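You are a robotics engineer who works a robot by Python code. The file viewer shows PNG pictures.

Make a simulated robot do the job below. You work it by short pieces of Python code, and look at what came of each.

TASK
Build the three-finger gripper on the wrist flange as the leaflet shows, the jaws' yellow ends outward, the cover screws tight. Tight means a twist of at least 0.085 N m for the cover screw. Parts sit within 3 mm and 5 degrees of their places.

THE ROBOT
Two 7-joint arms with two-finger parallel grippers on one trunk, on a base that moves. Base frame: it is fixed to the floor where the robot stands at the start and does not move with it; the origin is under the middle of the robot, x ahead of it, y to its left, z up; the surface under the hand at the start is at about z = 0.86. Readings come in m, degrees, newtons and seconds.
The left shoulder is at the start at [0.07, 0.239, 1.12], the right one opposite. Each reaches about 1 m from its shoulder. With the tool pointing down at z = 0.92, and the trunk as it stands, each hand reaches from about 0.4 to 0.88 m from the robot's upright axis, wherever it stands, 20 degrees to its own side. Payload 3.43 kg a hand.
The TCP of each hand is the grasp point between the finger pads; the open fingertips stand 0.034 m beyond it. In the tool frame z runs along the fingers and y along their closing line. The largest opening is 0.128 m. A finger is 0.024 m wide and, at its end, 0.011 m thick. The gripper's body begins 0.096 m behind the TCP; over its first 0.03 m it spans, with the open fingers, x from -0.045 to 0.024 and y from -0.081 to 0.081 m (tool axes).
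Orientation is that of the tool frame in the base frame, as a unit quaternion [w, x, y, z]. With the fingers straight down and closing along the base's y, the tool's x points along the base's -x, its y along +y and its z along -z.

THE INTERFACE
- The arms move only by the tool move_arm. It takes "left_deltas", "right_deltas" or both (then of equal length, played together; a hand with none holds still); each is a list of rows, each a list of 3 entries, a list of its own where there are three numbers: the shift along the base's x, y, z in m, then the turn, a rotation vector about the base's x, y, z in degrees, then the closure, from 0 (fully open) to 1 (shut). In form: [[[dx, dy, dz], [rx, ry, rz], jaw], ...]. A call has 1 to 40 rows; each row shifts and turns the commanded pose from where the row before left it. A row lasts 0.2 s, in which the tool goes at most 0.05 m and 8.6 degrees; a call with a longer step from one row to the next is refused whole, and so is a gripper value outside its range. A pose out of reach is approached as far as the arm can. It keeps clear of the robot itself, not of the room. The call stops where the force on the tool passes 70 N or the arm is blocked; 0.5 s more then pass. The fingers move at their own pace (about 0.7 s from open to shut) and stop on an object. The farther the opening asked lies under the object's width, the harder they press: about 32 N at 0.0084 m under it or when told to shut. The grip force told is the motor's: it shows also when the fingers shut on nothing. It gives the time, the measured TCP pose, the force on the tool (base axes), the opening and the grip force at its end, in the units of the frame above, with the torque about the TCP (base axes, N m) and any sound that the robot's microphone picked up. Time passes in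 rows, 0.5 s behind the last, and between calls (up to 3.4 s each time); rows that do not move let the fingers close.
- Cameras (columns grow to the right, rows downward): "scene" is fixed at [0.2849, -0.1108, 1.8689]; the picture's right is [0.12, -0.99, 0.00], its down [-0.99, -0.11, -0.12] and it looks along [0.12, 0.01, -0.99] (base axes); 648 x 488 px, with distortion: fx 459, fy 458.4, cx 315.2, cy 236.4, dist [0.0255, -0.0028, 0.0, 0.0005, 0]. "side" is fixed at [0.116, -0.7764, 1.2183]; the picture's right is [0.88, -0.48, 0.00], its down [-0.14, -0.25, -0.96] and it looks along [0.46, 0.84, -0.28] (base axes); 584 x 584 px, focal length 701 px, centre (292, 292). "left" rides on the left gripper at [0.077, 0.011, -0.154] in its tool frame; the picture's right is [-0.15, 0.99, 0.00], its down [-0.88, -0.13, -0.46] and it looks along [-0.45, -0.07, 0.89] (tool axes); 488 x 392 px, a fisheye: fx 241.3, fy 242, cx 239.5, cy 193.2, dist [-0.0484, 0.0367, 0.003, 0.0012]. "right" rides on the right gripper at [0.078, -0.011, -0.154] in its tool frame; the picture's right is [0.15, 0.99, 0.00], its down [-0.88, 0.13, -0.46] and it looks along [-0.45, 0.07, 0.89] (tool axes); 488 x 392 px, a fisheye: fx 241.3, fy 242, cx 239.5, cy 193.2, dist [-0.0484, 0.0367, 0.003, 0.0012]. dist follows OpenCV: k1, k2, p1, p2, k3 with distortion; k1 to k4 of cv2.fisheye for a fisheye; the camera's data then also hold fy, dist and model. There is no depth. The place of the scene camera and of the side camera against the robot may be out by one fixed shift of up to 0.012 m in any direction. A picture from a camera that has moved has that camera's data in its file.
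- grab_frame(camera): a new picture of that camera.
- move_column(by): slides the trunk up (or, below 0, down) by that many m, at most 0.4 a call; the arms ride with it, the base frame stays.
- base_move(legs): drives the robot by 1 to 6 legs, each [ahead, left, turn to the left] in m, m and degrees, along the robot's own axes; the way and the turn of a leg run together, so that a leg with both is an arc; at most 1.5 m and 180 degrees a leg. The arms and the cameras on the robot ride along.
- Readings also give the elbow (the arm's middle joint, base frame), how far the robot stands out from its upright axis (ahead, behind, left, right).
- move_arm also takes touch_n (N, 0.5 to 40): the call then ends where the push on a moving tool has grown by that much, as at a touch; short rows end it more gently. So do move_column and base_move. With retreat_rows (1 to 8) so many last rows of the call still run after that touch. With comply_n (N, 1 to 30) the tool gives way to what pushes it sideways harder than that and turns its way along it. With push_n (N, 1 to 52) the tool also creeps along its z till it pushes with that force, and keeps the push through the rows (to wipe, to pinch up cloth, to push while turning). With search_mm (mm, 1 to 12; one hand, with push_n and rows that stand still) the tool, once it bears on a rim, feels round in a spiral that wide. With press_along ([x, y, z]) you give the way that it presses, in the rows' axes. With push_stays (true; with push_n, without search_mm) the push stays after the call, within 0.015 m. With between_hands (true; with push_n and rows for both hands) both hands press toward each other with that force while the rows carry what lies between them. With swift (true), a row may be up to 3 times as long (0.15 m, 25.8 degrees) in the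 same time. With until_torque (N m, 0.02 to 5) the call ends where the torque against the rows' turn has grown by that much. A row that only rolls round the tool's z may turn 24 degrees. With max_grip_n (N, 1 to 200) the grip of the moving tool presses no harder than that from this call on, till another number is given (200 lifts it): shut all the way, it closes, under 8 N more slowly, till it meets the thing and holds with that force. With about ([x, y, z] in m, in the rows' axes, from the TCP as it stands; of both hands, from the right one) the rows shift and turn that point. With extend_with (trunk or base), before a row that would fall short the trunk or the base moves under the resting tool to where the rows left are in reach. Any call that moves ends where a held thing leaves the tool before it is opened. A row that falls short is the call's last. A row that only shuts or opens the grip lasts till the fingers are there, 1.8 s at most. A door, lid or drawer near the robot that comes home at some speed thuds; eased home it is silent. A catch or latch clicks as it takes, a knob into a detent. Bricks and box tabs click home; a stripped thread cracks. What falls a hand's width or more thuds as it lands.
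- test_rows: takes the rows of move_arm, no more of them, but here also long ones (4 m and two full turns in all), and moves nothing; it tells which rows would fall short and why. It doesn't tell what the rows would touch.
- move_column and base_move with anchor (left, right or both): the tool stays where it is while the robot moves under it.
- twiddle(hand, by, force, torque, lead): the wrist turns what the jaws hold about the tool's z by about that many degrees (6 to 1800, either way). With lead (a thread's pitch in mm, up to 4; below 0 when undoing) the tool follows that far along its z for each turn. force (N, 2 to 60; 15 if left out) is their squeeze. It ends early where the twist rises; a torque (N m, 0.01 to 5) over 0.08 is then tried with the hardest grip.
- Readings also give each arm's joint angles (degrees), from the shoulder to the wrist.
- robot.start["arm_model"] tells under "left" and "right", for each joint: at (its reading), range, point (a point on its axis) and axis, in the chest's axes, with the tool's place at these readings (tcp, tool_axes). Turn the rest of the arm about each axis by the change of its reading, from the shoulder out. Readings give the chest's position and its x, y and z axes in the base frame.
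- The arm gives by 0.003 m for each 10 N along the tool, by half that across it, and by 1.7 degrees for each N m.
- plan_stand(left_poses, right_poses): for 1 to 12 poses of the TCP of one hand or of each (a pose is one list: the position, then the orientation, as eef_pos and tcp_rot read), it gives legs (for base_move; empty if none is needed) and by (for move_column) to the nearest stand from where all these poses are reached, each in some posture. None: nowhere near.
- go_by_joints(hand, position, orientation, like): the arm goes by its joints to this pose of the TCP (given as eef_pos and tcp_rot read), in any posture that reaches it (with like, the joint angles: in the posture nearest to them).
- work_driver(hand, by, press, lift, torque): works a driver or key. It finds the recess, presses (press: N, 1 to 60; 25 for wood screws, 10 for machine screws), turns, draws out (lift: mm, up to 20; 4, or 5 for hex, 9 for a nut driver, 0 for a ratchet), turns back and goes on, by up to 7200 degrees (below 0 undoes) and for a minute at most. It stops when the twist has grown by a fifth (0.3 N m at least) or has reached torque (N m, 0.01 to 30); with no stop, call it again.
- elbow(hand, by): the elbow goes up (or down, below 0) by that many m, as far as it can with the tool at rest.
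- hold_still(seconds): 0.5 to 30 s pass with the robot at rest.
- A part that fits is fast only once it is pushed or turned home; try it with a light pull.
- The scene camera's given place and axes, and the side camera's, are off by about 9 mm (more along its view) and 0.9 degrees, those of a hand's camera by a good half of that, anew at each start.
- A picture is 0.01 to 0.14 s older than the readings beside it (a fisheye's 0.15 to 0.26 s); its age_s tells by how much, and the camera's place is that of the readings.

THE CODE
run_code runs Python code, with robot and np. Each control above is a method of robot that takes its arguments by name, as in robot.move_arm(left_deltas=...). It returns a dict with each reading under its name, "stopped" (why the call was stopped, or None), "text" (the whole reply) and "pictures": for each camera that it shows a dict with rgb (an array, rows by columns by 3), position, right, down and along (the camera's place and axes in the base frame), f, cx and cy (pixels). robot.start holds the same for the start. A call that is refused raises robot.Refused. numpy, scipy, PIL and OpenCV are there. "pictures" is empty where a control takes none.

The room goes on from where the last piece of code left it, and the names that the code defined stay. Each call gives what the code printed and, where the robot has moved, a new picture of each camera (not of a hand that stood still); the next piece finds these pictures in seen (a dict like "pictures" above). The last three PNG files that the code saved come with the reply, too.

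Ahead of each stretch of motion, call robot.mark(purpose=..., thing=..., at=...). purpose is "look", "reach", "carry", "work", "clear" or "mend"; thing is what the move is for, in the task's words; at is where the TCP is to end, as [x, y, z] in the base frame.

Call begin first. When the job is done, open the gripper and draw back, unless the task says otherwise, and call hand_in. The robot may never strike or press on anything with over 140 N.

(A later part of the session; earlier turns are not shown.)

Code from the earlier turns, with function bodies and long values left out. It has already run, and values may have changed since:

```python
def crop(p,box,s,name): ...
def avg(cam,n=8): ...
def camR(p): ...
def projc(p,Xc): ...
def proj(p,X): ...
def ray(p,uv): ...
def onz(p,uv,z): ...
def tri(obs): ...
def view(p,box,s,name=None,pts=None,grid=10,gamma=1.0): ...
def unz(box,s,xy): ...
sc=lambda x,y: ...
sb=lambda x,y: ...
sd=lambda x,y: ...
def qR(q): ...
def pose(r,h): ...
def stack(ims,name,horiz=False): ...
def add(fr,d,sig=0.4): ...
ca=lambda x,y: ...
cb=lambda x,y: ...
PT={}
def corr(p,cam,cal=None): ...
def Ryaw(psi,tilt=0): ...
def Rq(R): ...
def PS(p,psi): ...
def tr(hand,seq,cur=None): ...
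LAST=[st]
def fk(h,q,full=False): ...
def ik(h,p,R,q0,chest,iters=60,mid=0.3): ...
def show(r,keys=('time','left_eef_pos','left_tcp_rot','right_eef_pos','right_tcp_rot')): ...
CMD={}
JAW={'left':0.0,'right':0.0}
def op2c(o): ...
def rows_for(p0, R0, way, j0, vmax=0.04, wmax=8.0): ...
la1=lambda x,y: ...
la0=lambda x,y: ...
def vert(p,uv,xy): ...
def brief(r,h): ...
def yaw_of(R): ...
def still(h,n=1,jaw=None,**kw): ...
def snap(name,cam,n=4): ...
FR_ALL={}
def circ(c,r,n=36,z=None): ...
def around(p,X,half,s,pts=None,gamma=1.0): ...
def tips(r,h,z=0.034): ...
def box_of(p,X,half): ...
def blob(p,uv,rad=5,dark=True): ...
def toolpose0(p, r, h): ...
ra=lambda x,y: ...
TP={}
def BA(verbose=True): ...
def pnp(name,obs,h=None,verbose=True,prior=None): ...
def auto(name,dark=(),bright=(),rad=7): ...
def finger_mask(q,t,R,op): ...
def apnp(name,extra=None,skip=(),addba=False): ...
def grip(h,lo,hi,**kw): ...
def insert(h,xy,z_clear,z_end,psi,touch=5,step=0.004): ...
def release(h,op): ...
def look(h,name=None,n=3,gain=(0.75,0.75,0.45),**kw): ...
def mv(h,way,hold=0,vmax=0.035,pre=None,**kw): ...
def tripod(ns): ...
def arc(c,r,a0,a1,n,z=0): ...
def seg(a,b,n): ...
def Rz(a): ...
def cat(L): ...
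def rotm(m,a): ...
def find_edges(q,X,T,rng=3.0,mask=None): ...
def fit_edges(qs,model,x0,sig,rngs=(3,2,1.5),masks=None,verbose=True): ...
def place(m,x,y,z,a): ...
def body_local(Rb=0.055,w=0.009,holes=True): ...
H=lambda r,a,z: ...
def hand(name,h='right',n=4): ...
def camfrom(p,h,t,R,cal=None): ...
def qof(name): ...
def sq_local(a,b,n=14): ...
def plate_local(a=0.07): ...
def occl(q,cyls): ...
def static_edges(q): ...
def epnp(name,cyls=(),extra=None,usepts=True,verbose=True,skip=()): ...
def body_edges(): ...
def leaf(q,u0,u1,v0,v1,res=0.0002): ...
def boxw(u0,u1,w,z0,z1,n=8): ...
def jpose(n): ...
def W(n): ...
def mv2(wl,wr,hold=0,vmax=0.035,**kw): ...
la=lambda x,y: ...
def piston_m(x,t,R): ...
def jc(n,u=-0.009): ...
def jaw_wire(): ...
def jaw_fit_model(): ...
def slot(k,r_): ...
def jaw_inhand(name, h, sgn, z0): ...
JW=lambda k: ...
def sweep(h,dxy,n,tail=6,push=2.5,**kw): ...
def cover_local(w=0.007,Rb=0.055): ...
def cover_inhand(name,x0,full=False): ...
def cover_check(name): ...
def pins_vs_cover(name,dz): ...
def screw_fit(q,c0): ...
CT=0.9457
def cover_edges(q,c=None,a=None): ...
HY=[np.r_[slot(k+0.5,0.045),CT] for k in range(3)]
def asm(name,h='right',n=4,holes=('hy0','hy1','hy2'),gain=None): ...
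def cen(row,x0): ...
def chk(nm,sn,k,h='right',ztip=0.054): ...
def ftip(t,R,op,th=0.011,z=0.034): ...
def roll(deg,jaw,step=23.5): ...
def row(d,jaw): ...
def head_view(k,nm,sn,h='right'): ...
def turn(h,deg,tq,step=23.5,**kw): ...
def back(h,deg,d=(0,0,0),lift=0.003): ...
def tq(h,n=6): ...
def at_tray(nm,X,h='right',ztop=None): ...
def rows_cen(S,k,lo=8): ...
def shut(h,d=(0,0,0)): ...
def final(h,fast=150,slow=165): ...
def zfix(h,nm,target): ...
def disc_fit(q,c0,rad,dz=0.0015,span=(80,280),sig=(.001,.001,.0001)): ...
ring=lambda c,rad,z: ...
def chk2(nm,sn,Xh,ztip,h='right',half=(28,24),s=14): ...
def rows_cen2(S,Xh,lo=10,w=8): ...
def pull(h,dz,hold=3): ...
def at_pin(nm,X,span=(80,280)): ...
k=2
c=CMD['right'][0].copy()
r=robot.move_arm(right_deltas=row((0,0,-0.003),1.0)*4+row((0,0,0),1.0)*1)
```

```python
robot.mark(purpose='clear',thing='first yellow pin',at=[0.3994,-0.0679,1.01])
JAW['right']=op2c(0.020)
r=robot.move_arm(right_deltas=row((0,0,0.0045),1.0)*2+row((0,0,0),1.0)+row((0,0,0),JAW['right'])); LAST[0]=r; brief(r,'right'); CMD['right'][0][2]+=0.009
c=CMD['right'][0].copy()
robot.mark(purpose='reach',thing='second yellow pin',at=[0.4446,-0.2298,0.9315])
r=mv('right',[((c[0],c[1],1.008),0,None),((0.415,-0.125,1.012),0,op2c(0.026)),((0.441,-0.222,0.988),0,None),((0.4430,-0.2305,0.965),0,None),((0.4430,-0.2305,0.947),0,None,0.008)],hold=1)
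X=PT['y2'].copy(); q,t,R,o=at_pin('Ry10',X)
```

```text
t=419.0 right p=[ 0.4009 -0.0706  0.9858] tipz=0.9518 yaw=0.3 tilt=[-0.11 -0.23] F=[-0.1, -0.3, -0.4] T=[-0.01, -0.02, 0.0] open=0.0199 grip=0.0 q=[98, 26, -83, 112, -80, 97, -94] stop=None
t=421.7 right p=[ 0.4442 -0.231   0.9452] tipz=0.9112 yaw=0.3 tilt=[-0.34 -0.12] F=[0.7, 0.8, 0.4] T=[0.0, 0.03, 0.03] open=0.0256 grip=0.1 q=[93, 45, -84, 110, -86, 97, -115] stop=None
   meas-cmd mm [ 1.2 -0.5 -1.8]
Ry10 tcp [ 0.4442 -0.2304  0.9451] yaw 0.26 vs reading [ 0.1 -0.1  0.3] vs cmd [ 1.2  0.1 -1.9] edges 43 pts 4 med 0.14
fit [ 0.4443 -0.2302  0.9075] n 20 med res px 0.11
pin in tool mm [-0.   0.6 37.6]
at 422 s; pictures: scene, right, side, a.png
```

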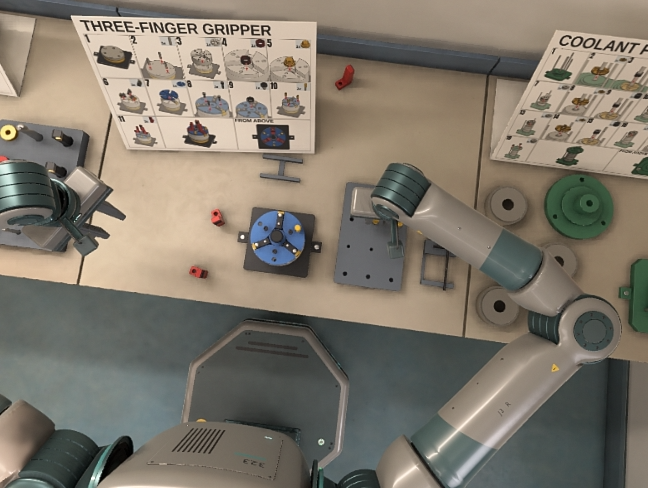

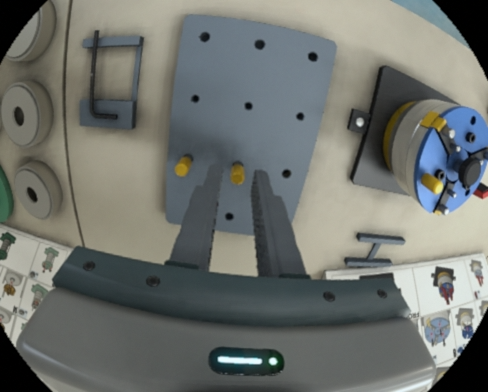

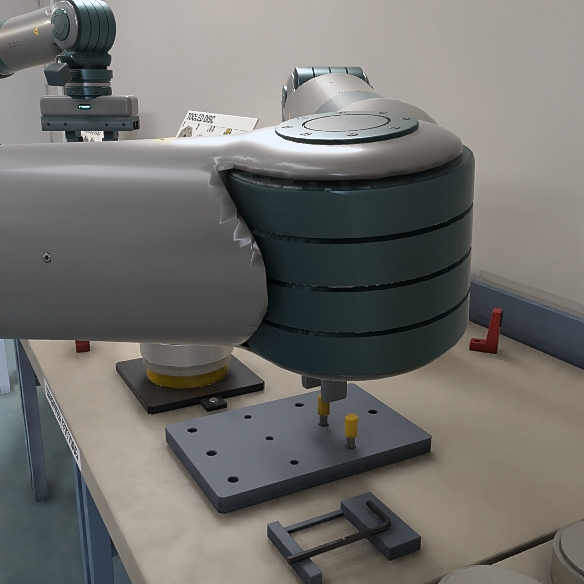

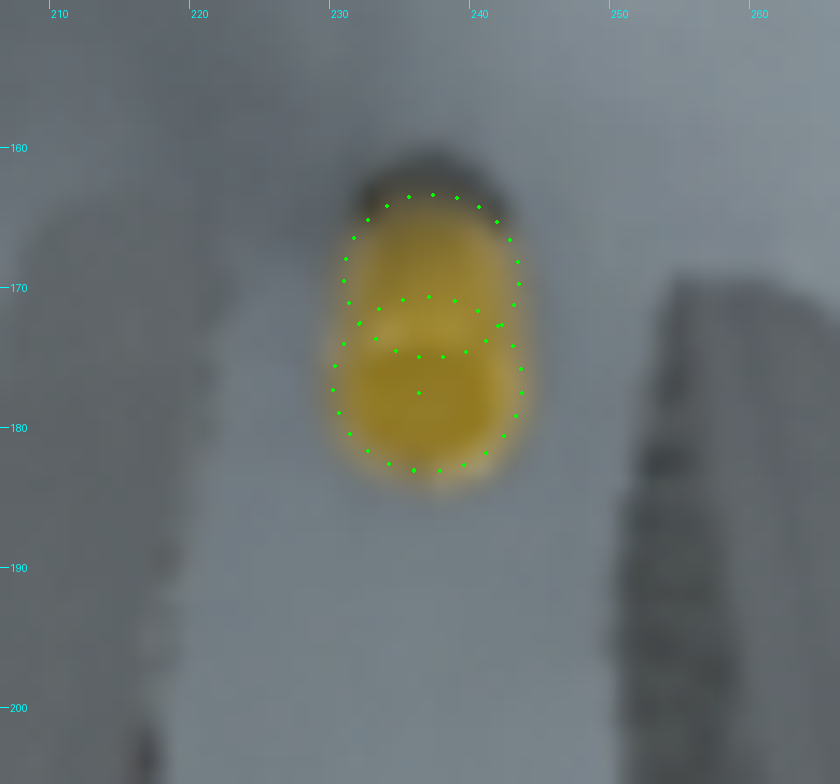

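```python
c=CMD['right'][0].copy()
r=mv('right',[((c[0],c[1]+0.0002,0.9325),0,None,0.0065)],hold=1)
q,t,R,o=at_pin('Ry11',X)
assert abs(o[0])<0.002 and abs(o[1])<0.002 and 0.021<o[2]<0.0275
grip('right',0.009,0.014)
q,t,R,o=at_pin('Ry12',X,span=(130,230)); ZT=o[2]+0.0445
k=1
robot.mark(purpose='carry',thing='second yellow pin',at=[0.3323,-0.0282,0.989])
c=CMD['right'][0].copy()
r=mv('right',[((c[0],c[1],0.955),0,None,0.012),((0.425,-0.210,1.005),0,None),((0.365,-0.125,1.040),0,None),((0.333,-0.040,1.038),0,None),((0.3312,-0.0315,1.030),0,None),((0.3312,-0.0315,CT+ZT+0.0045),0,None,0.005)],hold=1)
q,t,R,S=chk2('Ry13','S84',HY[k],ZT,half=(25,24),s=16); rows_cen2(S,HY[k],9)
```

```text
t=422.6 right p=[ 0.4449 -0.2296  0.9317] tipz=0.8977 yaw=0.3 tilt=[-0.46 -0.12] F=[-0.2, 0.4, 0.4] T=[0.02, -0.04, 0.02] open=0.0256 grip=0.2 q=[92, 45, -84, 110, -87, 96, -115] stop=None
   meas-cmd mm [ 1.9  0.7 -0.8]
Ry11 tcp [ 0.445  -0.2297  0.933 ] yaw 0.33 vs reading [-0.3 -0.3  0.8] vs cmd [2.  0.6 0.5] edges 41 pts 4 med 0.11
fit [ 0.4444 -0.2302  0.9075] n 18 med res px 0.21
pin in tool mm [ 0.6 -0.3 25.5]
t=423.2 right p=[ 0.4449 -0.2296  0.9317] tipz=0.8977 yaw=0.3 tilt=[-0.46 -0.  ] F=[-0.3, 0.8, 1.0] T=[-0.02, -0.02, 0.02] open=0.0104 grip=31.8 q=[92, 45, -84, 110, -87, 96, -115] stop=None
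Ry12 tcp [ 0.445  -0.2298  0.9319] yaw 0.32 vs reading [-0.2 -0.4 -0.3] vs cmd [ 2.   0.5 -0.6] edges 41 pts 4 med 0.14
fit [ 0.4444 -0.23    0.9075] n 20 med res px 0.22
pin in tool mm [ 0.6  0.  24.4]
t=426.7 right p=[ 0.3325 -0.0319  1.0184] tipz=0.9844 yaw=0.3 tilt=[-0.23 -0.23] F=[-0.4, 0.7, -0.2] T=[0.04, -0.02, -0.02] open=0.0104 grip=31.6 q=[102, 21, -81, 118, -74, 96, -82] stop=None
   meas-cmd mm [ 1.3 -0.4 -0.7]
Ry13 tcp [ 0.333  -0.0288  1.0191] yaw 0.25 vs reading [0.2 2.5 0.5] vs cmd [ 1.8  2.7 -0. ] edges 41 pts 5 med 0.22
pred 147.03 317.05
308 [147.51   4.66]
309 [147.04   5.03]
310 [147.02   4.88]
311 [147.39   4.27]
312 [148.21   3.46]
313 [148.24   3.49]
314 [148.2    2.82]
315 [nan  0.]
316 [nan  0.]
317 [147.96   5.24]
318 [147.66   5.99]
319 [148.     0.12]
at 427 s; pictures: scene, right, side, a.png
```

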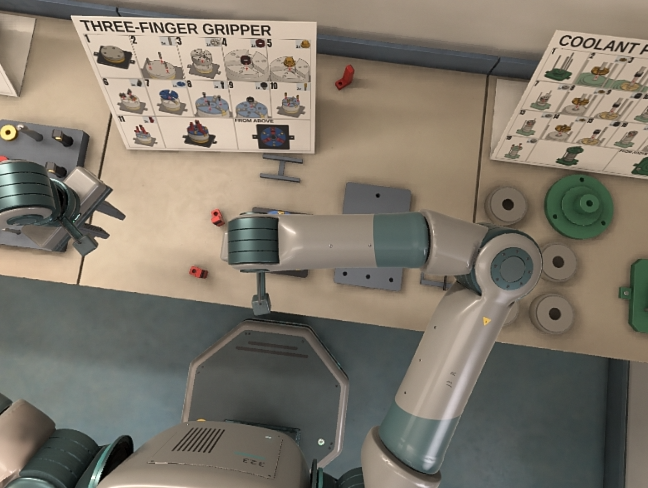

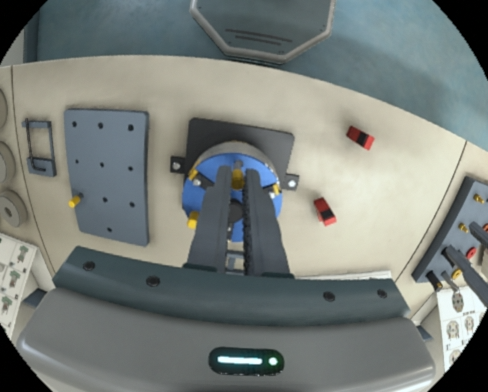

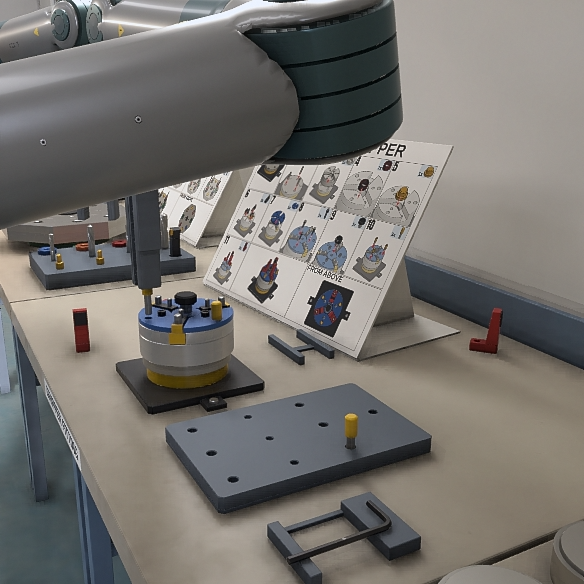

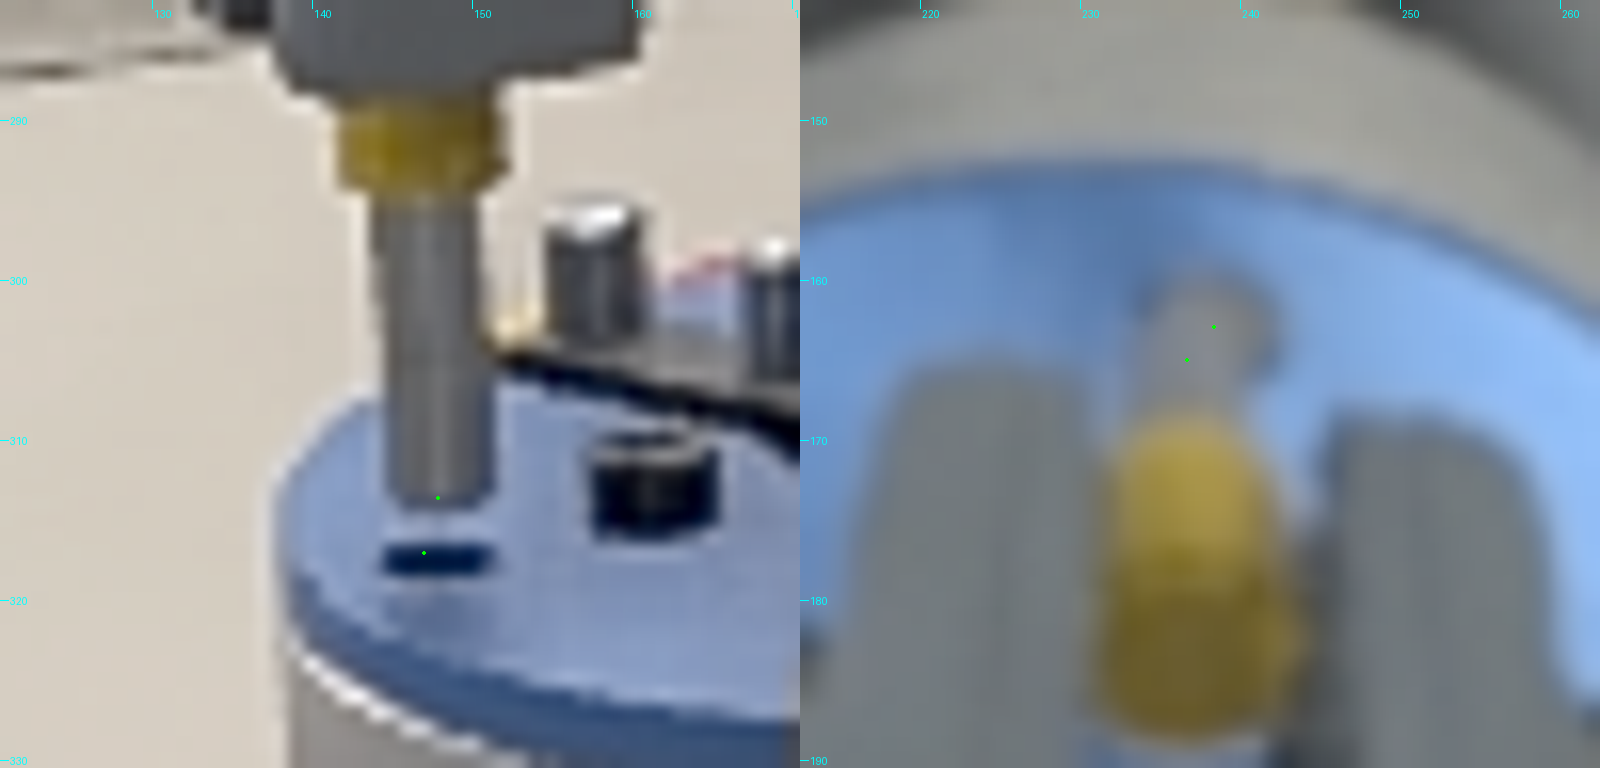

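```python
c=CMD['right'][0].copy(); zs=CT+ZT-0.0245
r=mv('right',[((c[0]-0.0003,c[1]+0.0013,c[2]-0.002),0,None),((c[0]-0.0003,c[1]+0.0013,c[2]-0.008),0,None,0.002),((c[0]-0.0003,c[1]+0.0013,zs+0.002),0,None,0.005),((c[0]-0.0003,c[1]+0.0013,zs-0.005),0,None,0.002)],touch_n=7)
print('seat',zs)
q,t,R,S=chk2('Ry14','S85',HY[k],ZT-0.0245,half=(25,24),s=16)
```

```text
t=429.6 right p=[ 0.3333 -0.0288  0.99  ] tipz=0.9560 yaw=0.2 tilt=[-0.11 -0.  ] F=[-0.8, 0.6, 0.0] T=[0.05, 0.05, 0.01] open=0.0104 grip=32.2 q=[100, 21, -83, 120, -77, 95, -81] stop=stopped in row 12 (right hand): the force on the tool changed by as much as was asked; the commanded pose now lies on the row's line, as far along as the tool got
   stopped in row 12 (right hand): the force on the tool changed by as much as was asked; the commanded pose now lies on the row's line, as far along as the tool got
   meas-cmd mm [2.4 1.4 4.9]
seat 0.9901257001738772
Ry14 tcp [ 0.3331 -0.0272  0.9896] yaw 0.23 vs reading [-0.1  1.4 -1.3] vs cmd [ 2.2  3.  -0.4] edges 43 pts 5 med 0.19
at 430 s; pictures: scene, right, side, a.png
```

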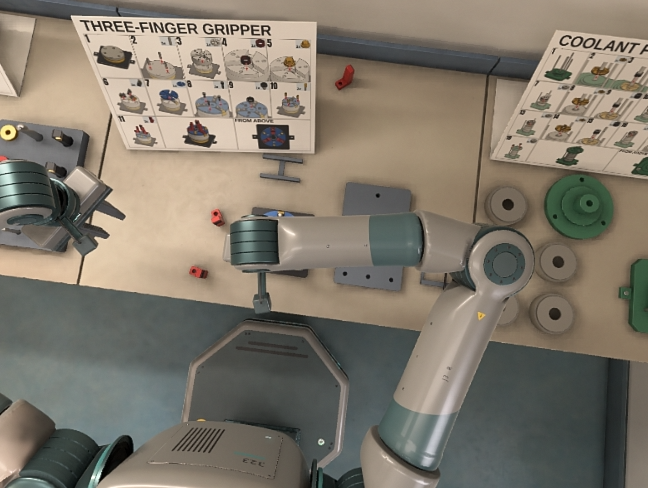

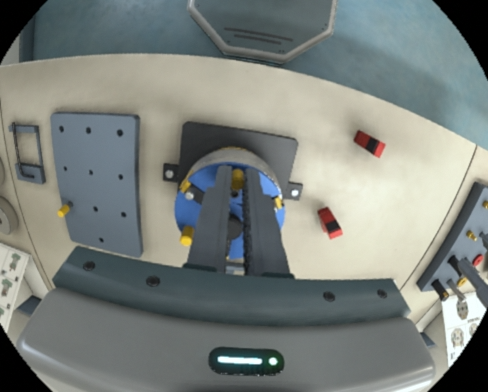

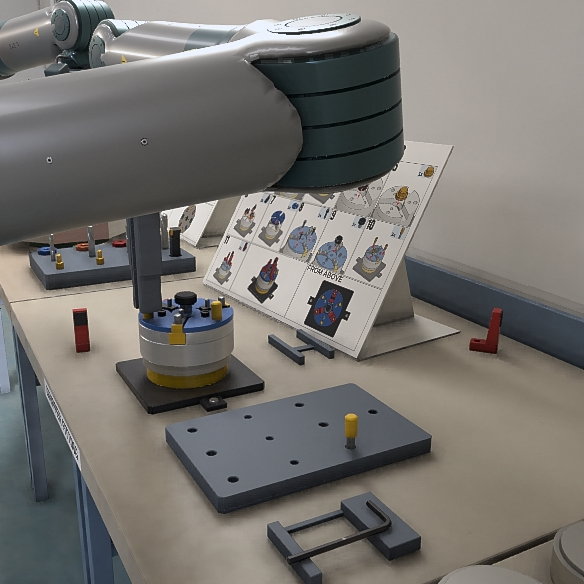

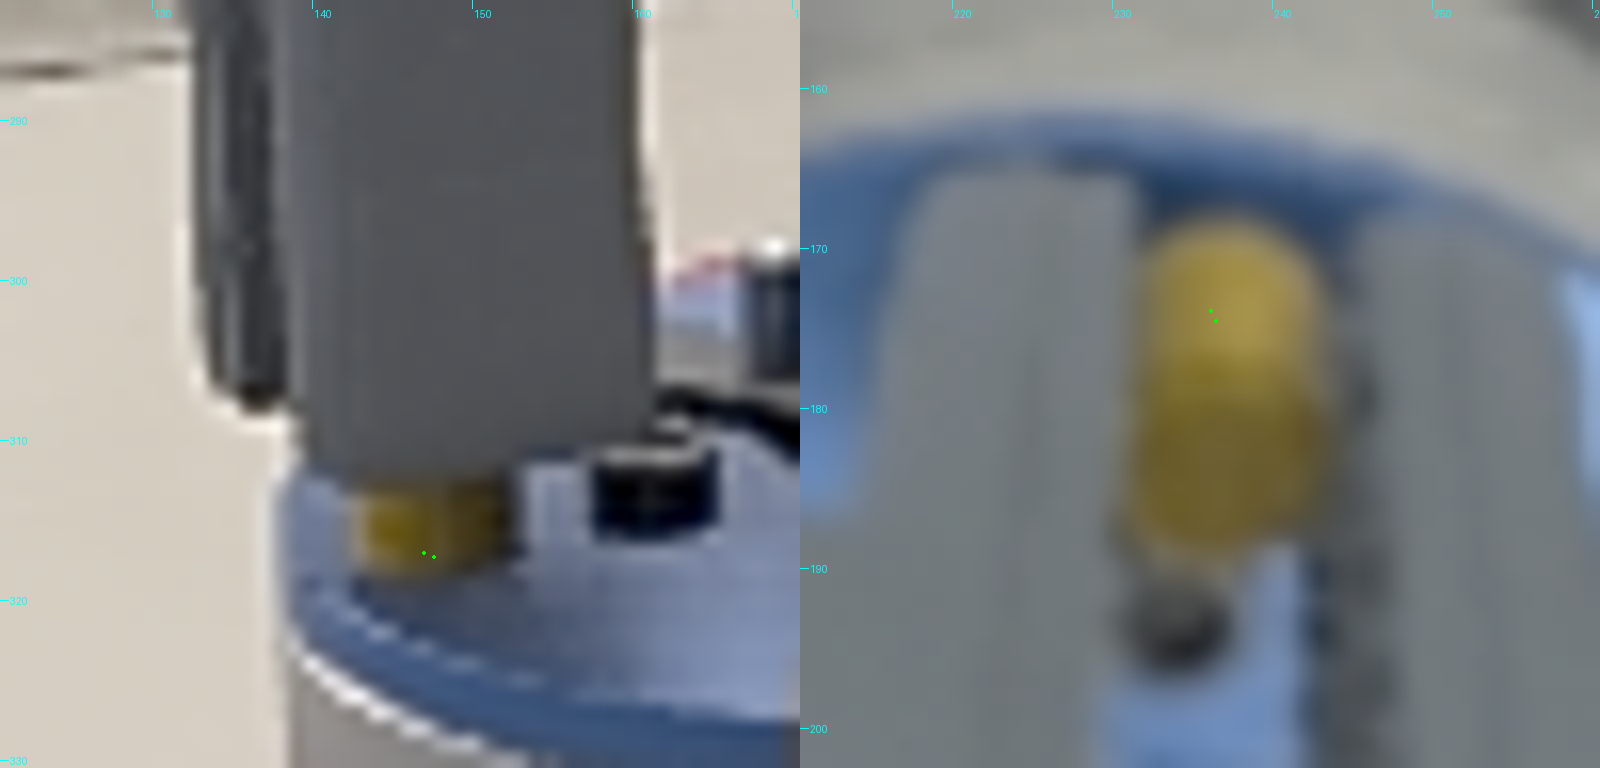

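```python
robot.mark(purpose='clear',thing='second yellow pin',at=[0.3323,-0.0282,1.01])
release('right',0.020)
c=CMD['right'][0].copy()
robot.mark(purpose='reach',thing='third yellow pin',at=[0.4438,-0.2798,0.9315])
r=mv('right',[((c[0],c[1],1.010),0,None),((0.370,-0.120,1.016),0,op2c(0.026)),((0.438,-0.270,0.988),0,None),((0.4422,-0.2803,0.965),0,None),((0.4422,-0.2803,0.948),0,None,0.008)],hold=1)
X=PT['y3'].copy(); q,t,R,o=at_pin('Ry15',X)
```

```text
t=430.2 right p=[ 0.3333 -0.0278  0.9893] tipz=0.9553 yaw=0.2 tilt=[-0.11 -0.  ] F=[0.7, -0.1, -0.2] T=[-0.02, 0.0, 0.01] open=0.0194 grip=0.0 q=[100, 21, -83, 119, -77, 95, -81] stop=None
t=433.3 right p=[ 0.4434 -0.2794  0.9477] tipz=0.9137 yaw=0.5 tilt=[-0.23 -0.34] F=[0.1, 0.4, 0.0] T=[-0.01, -0.02, 0.0] open=0.0255 grip=0.0 q=[92, 51, -83, 110, -86, 98, -121] stop=None
   meas-cmd mm [ 1.2  0.9 -0.3]
Ry15 tcp [ 0.4431 -0.2809  0.9485] yaw 0.35 vs reading [-0.4 -1.3  0.8] vs cmd [ 0.9 -0.6  0.5] edges 41 pts 4 med 0.09
fit [ 0.4441 -0.2799  0.9074] n 20 med res px 0.09
pin in tool mm [-0.8  1.3 41.1]
at 433 s; pictures: scene, right, side, a.png
```

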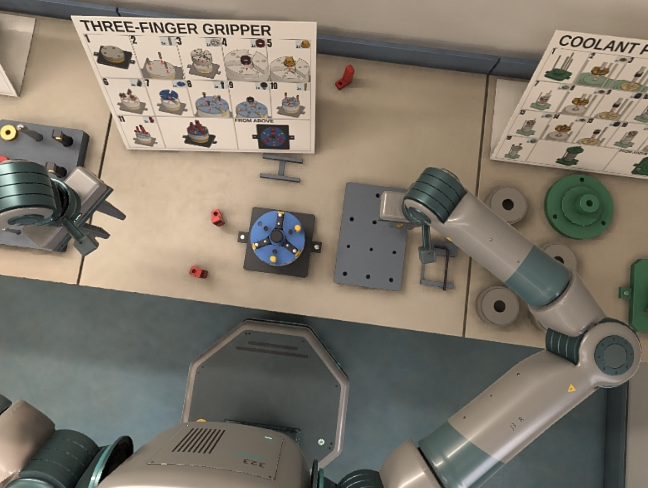

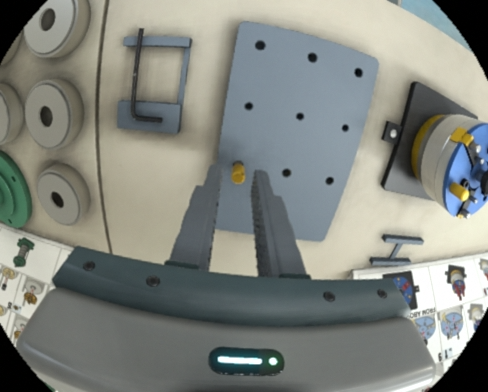

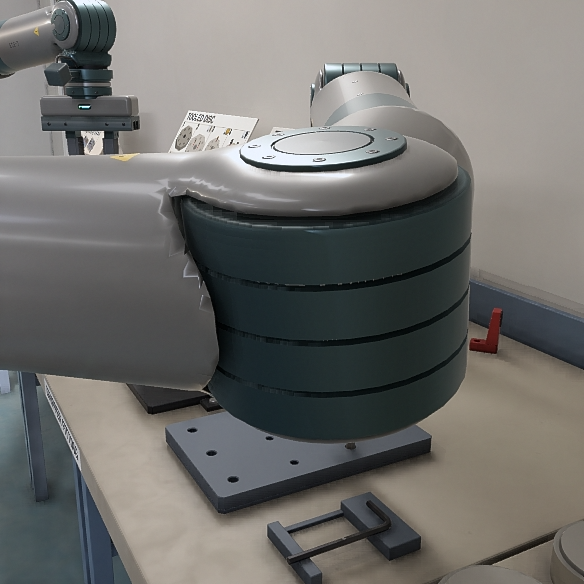

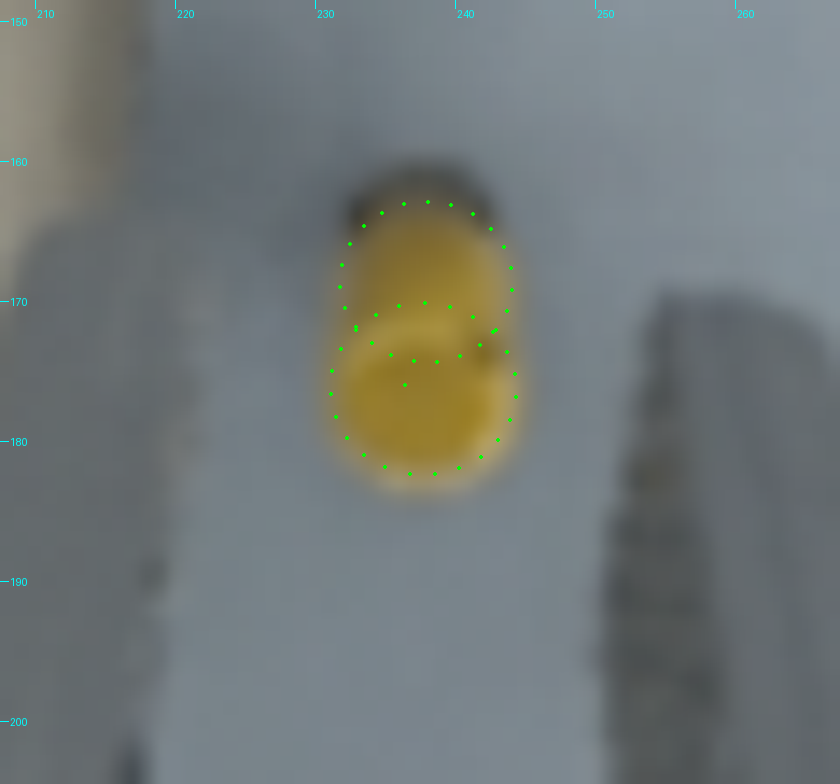

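```python
c=CMD['right'][0].copy()
r=mv('right',[((c[0]+0.0003,c[1]+0.0007,0.9315),0,None,0.0065)],hold=1)
q,t,R,o=at_pin('Ry16',X)
assert abs(o[0])<0.002 and abs(o[1])<0.002 and 0.021<o[2]<0.0275
grip('right',0.009,0.014)
q,t,R,o=at_pin('Ry17',X,span=(130,230)); ZT=o[2]+0.0445
k=0
robot.mark(purpose='carry',thing='third yellow pin',at=[0.4002,0.010,0.989])
c=CMD['right'][0].copy()
r=mv('right',[((c[0],c[1],0.955),0,None,0.012),((0.438,-0.255,1.005),0,None),((0.425,-0.140,1.045),0,None),((0.402,-0.002,1.045),0,None),((0.3990,0.0070,1.033),0,None),((0.3990,0.0070,CT+ZT+0.0045),0,None,0.005)],hold=1)
q,t,R,S=chk2('Ry18','S86',HY[k],ZT,half=(25,24),s=16)
```

```text
t=434.3 right p=[ 0.4441 -0.2794  0.9314] tipz=0.8974 yaw=0.5 tilt=[-0.11 -0.34] F=[-0.3, -0.2, 0.1] T=[-0.01, -0.01, 0.0] open=0.0255 grip=0.1 q=[91, 51, -83, 111, -88, 97, -120] stop=None
   meas-cmd mm [ 1.6  0.2 -0.1]
Ry16 tcp [ 0.4441 -0.2789  0.9316] yaw 0.36 vs reading [-0.  -0.1  0.2] vs cmd [1.6 0.7 0.1] edges 42 pts 4 med 0.13
fit [ 0.4438 -0.2798  0.9074] n 20 med res px 0.21
pin in tool mm [ 0.4 -0.8 24.2]
t=435.5 right p=[ 0.444  -0.279   0.9313] tipz=0.8973 yaw=0.3 tilt=[-0.34 -0.23] F=[0.1, -0.6, -0.7] T=[-0.06, -0.03, 0.0] open=0.0103 grip=31.9 q=[91, 51, -83, 111, -88, 97, -120] stop=None
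Ry17 tcp [ 0.444  -0.2792  0.9311] yaw 0.37 vs reading [ 0.  -0.8 -0.2] vs cmd [ 1.5  0.4 -0.4] edges 41 pts 4 med 0.13
fit [ 0.4441 -0.2797  0.9074] n 20 med res px 0.16
pin in tool mm [ 0.  -0.3 23.7]
t=439.8 right p=[0.4023 0.0081 1.0191] tipz=0.9851 yaw=0.5 tilt=[-0.34 -0.12] F=[0.0, -0.2, 0.6] T=[-0.01, 0.0, -0.01] open=0.0103 grip=32.2 q=[104, 16, -86, 103, -76, 95, -92] stop=None
   meas-cmd mm [3.3 1.1 0.7]
Ry18 tcp [0.4007 0.0107 1.0188] yaw 0.46 vs reading [-1.9  2.5  0.2] vs cmd [1.7 3.7 0.4] edges 66 pts 4 med 0.22
at 440 s; pictures: scene, right, side, a.png
```

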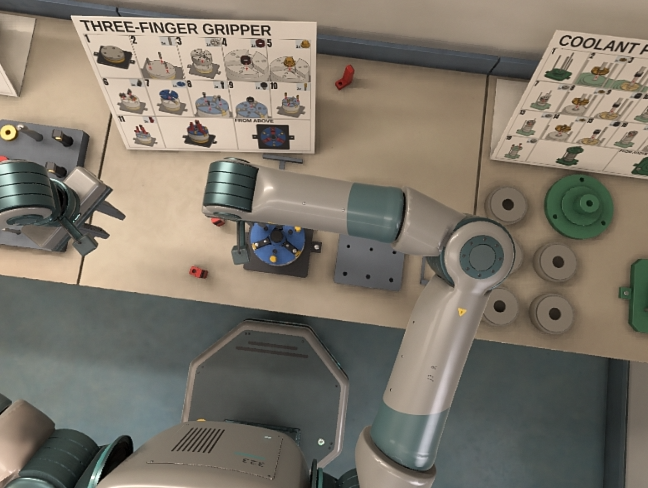

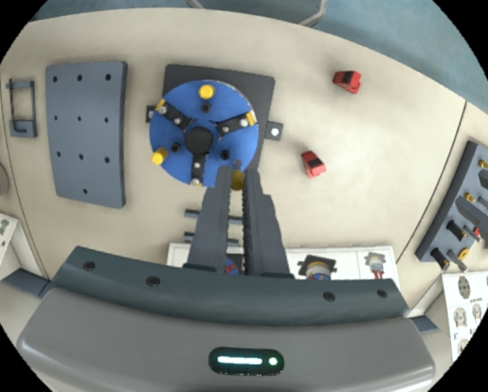

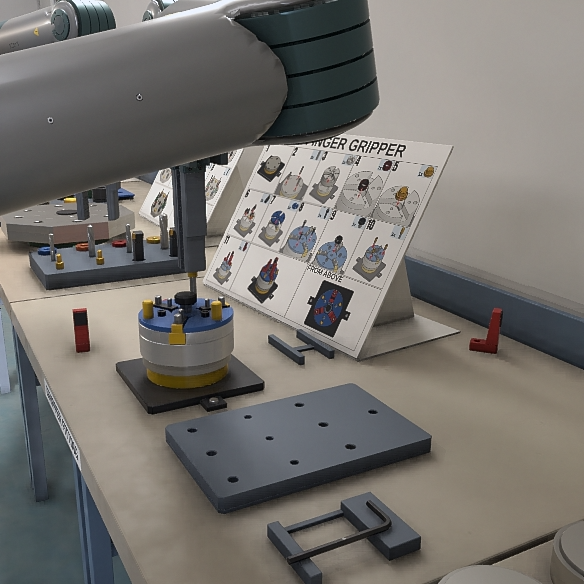

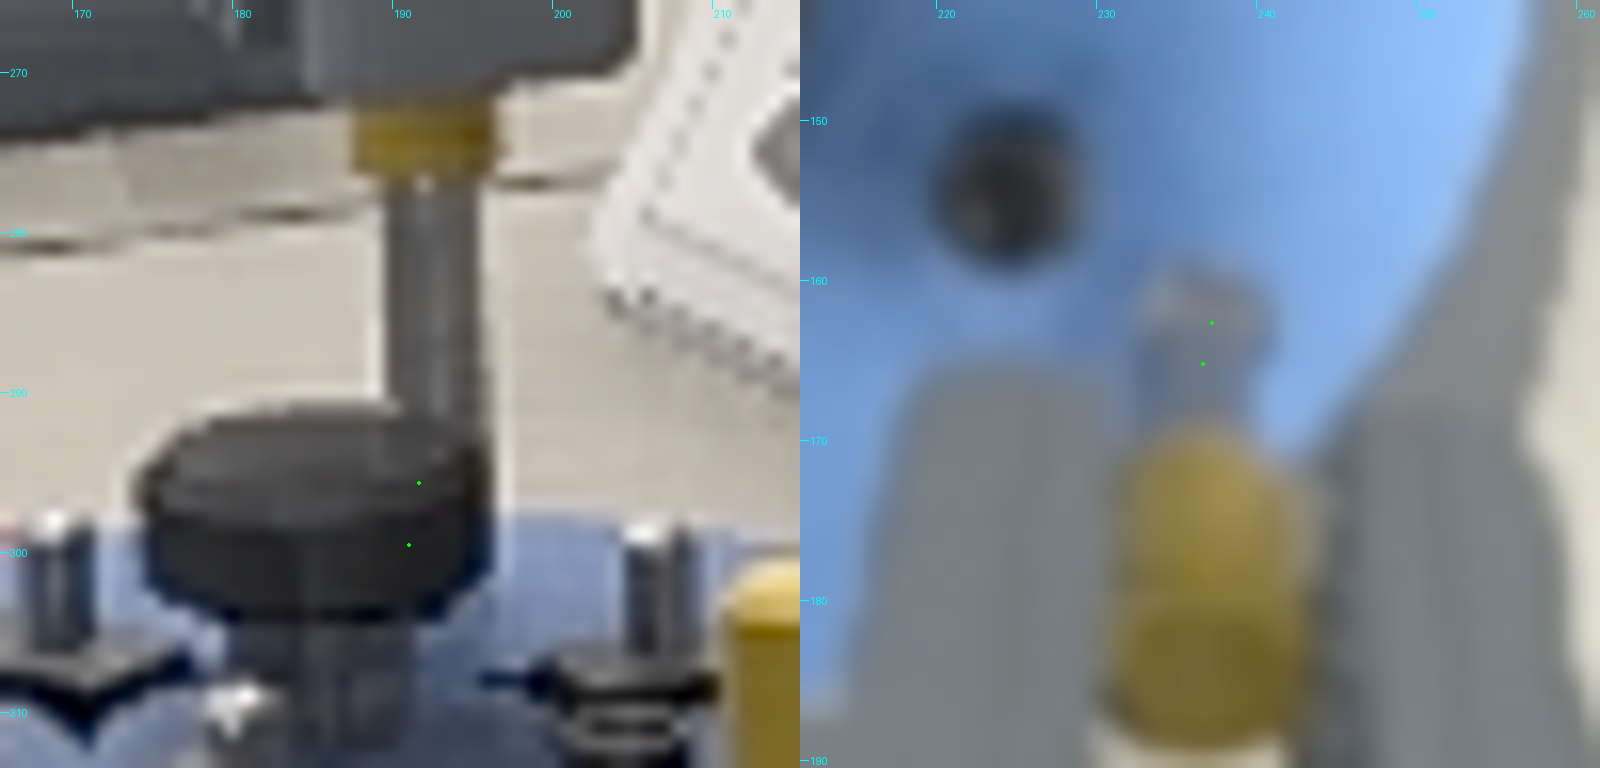

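```python
c=CMD['right'][0].copy(); zs=CT+ZT-0.0245; x_,y_=c[0]-0.0003,c[1]+0.0006
r=mv('right',[((x_,y_,c[2]-0.002),0,None),((x_,y_,c[2]-0.008),0,None,0.002),((x_,y_,zs+0.002),0,None,0.005),((x_,y_,zs-0.005),0,None,0.002)],touch_n=7)
print('seat',zs)
q,t,R,S=chk2('Ry19','S87',HY[k],ZT-0.0245,half=(25,24),s=16)
```

```text
t=442.9 right p=[0.4006 0.008  0.9892] tipz=0.9552 yaw=0.3 tilt=[-0.11 -0.57] F=[1.1, 1.0, 0.4] T=[0.04, 0.0, 0.0] open=0.0102 grip=32.0 q=[101, 16, -87, 105, -79, 93, -91] stop=stopped in row 12 (right hand): the force on the tool changed by as much as was asked; the commanded pose now lies on the row's line, as far along as the tool got
   stopped in row 12 (right hand): the force on the tool changed by as much as was asked; the commanded pose now lies on the row's line, as far along as the tool got
   meas-cmd mm [1.9 0.4 4.8]
seat 0.9894013074560746
Ry19 tcp [0.3992 0.0104 0.9886] yaw 0.4 vs reading [-1.6  2.1 -0.5] vs cmd [ 0.5  2.8 -0.6] edges 62 pts 4 med 0.14
at 443 s; pictures: scene, right, side, a.png
```

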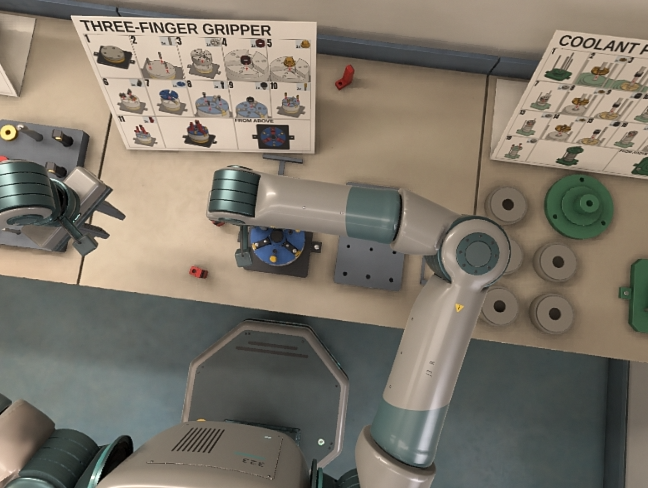

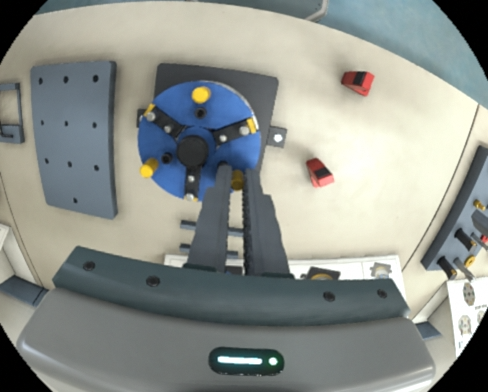

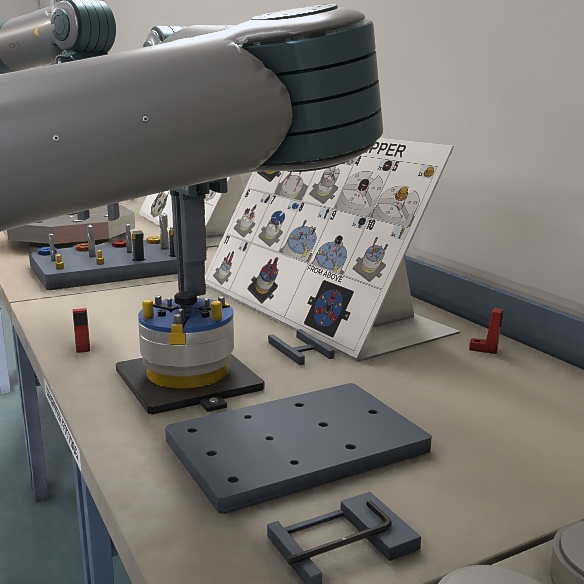

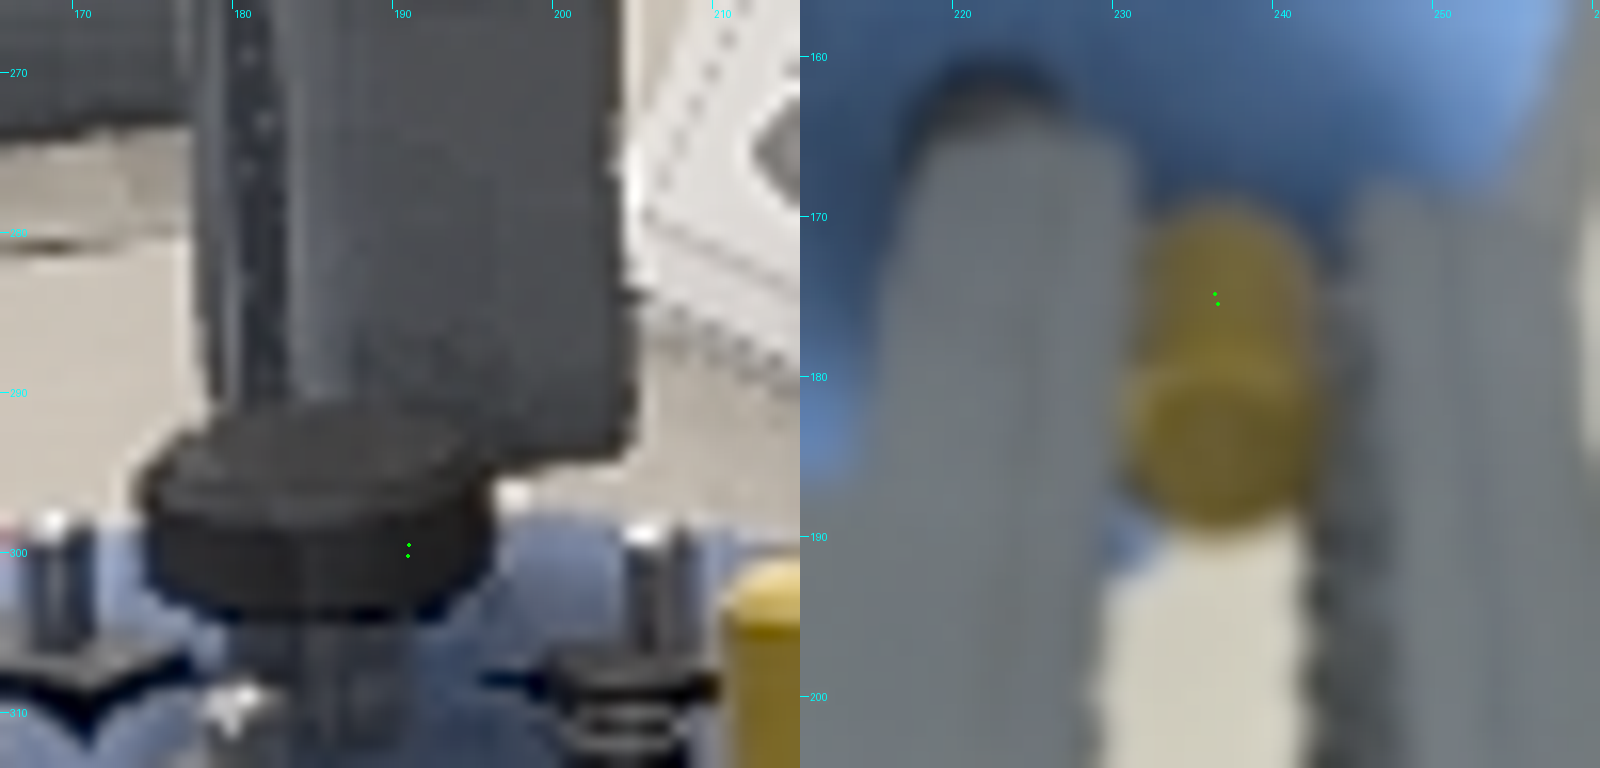

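```python
Sx=corr(FR_ALL['S87'][1],'side')
a=view(Sx,(462,300,512,360),14,gamma=0.6); b=view(Sx,(60,300,100,360),14,gamma=0.6)
stack([a,b],'a.png',True)
ims=[]
for n in('f1_h','f2_h'):
    rowi=[]
    for nm in('Rk7','Rk13','Rk21','Rk31','Ry19'):
        c_,p_,r_=FR_ALL[nm]; t_,R_=TP[(r_['time'],'right')]; qq=camfrom(p_,'right',t_,R_)
        rowi.append(around(qq,PT[n]+[0,0,0.015],(30,30),6,pts=PT[n][None],gamma=0.7))
    ims.append(stack(rowi,None,True))
stack(ims,'b.png')
```

```text
at 443 s; pictures: a.png, b.png
```

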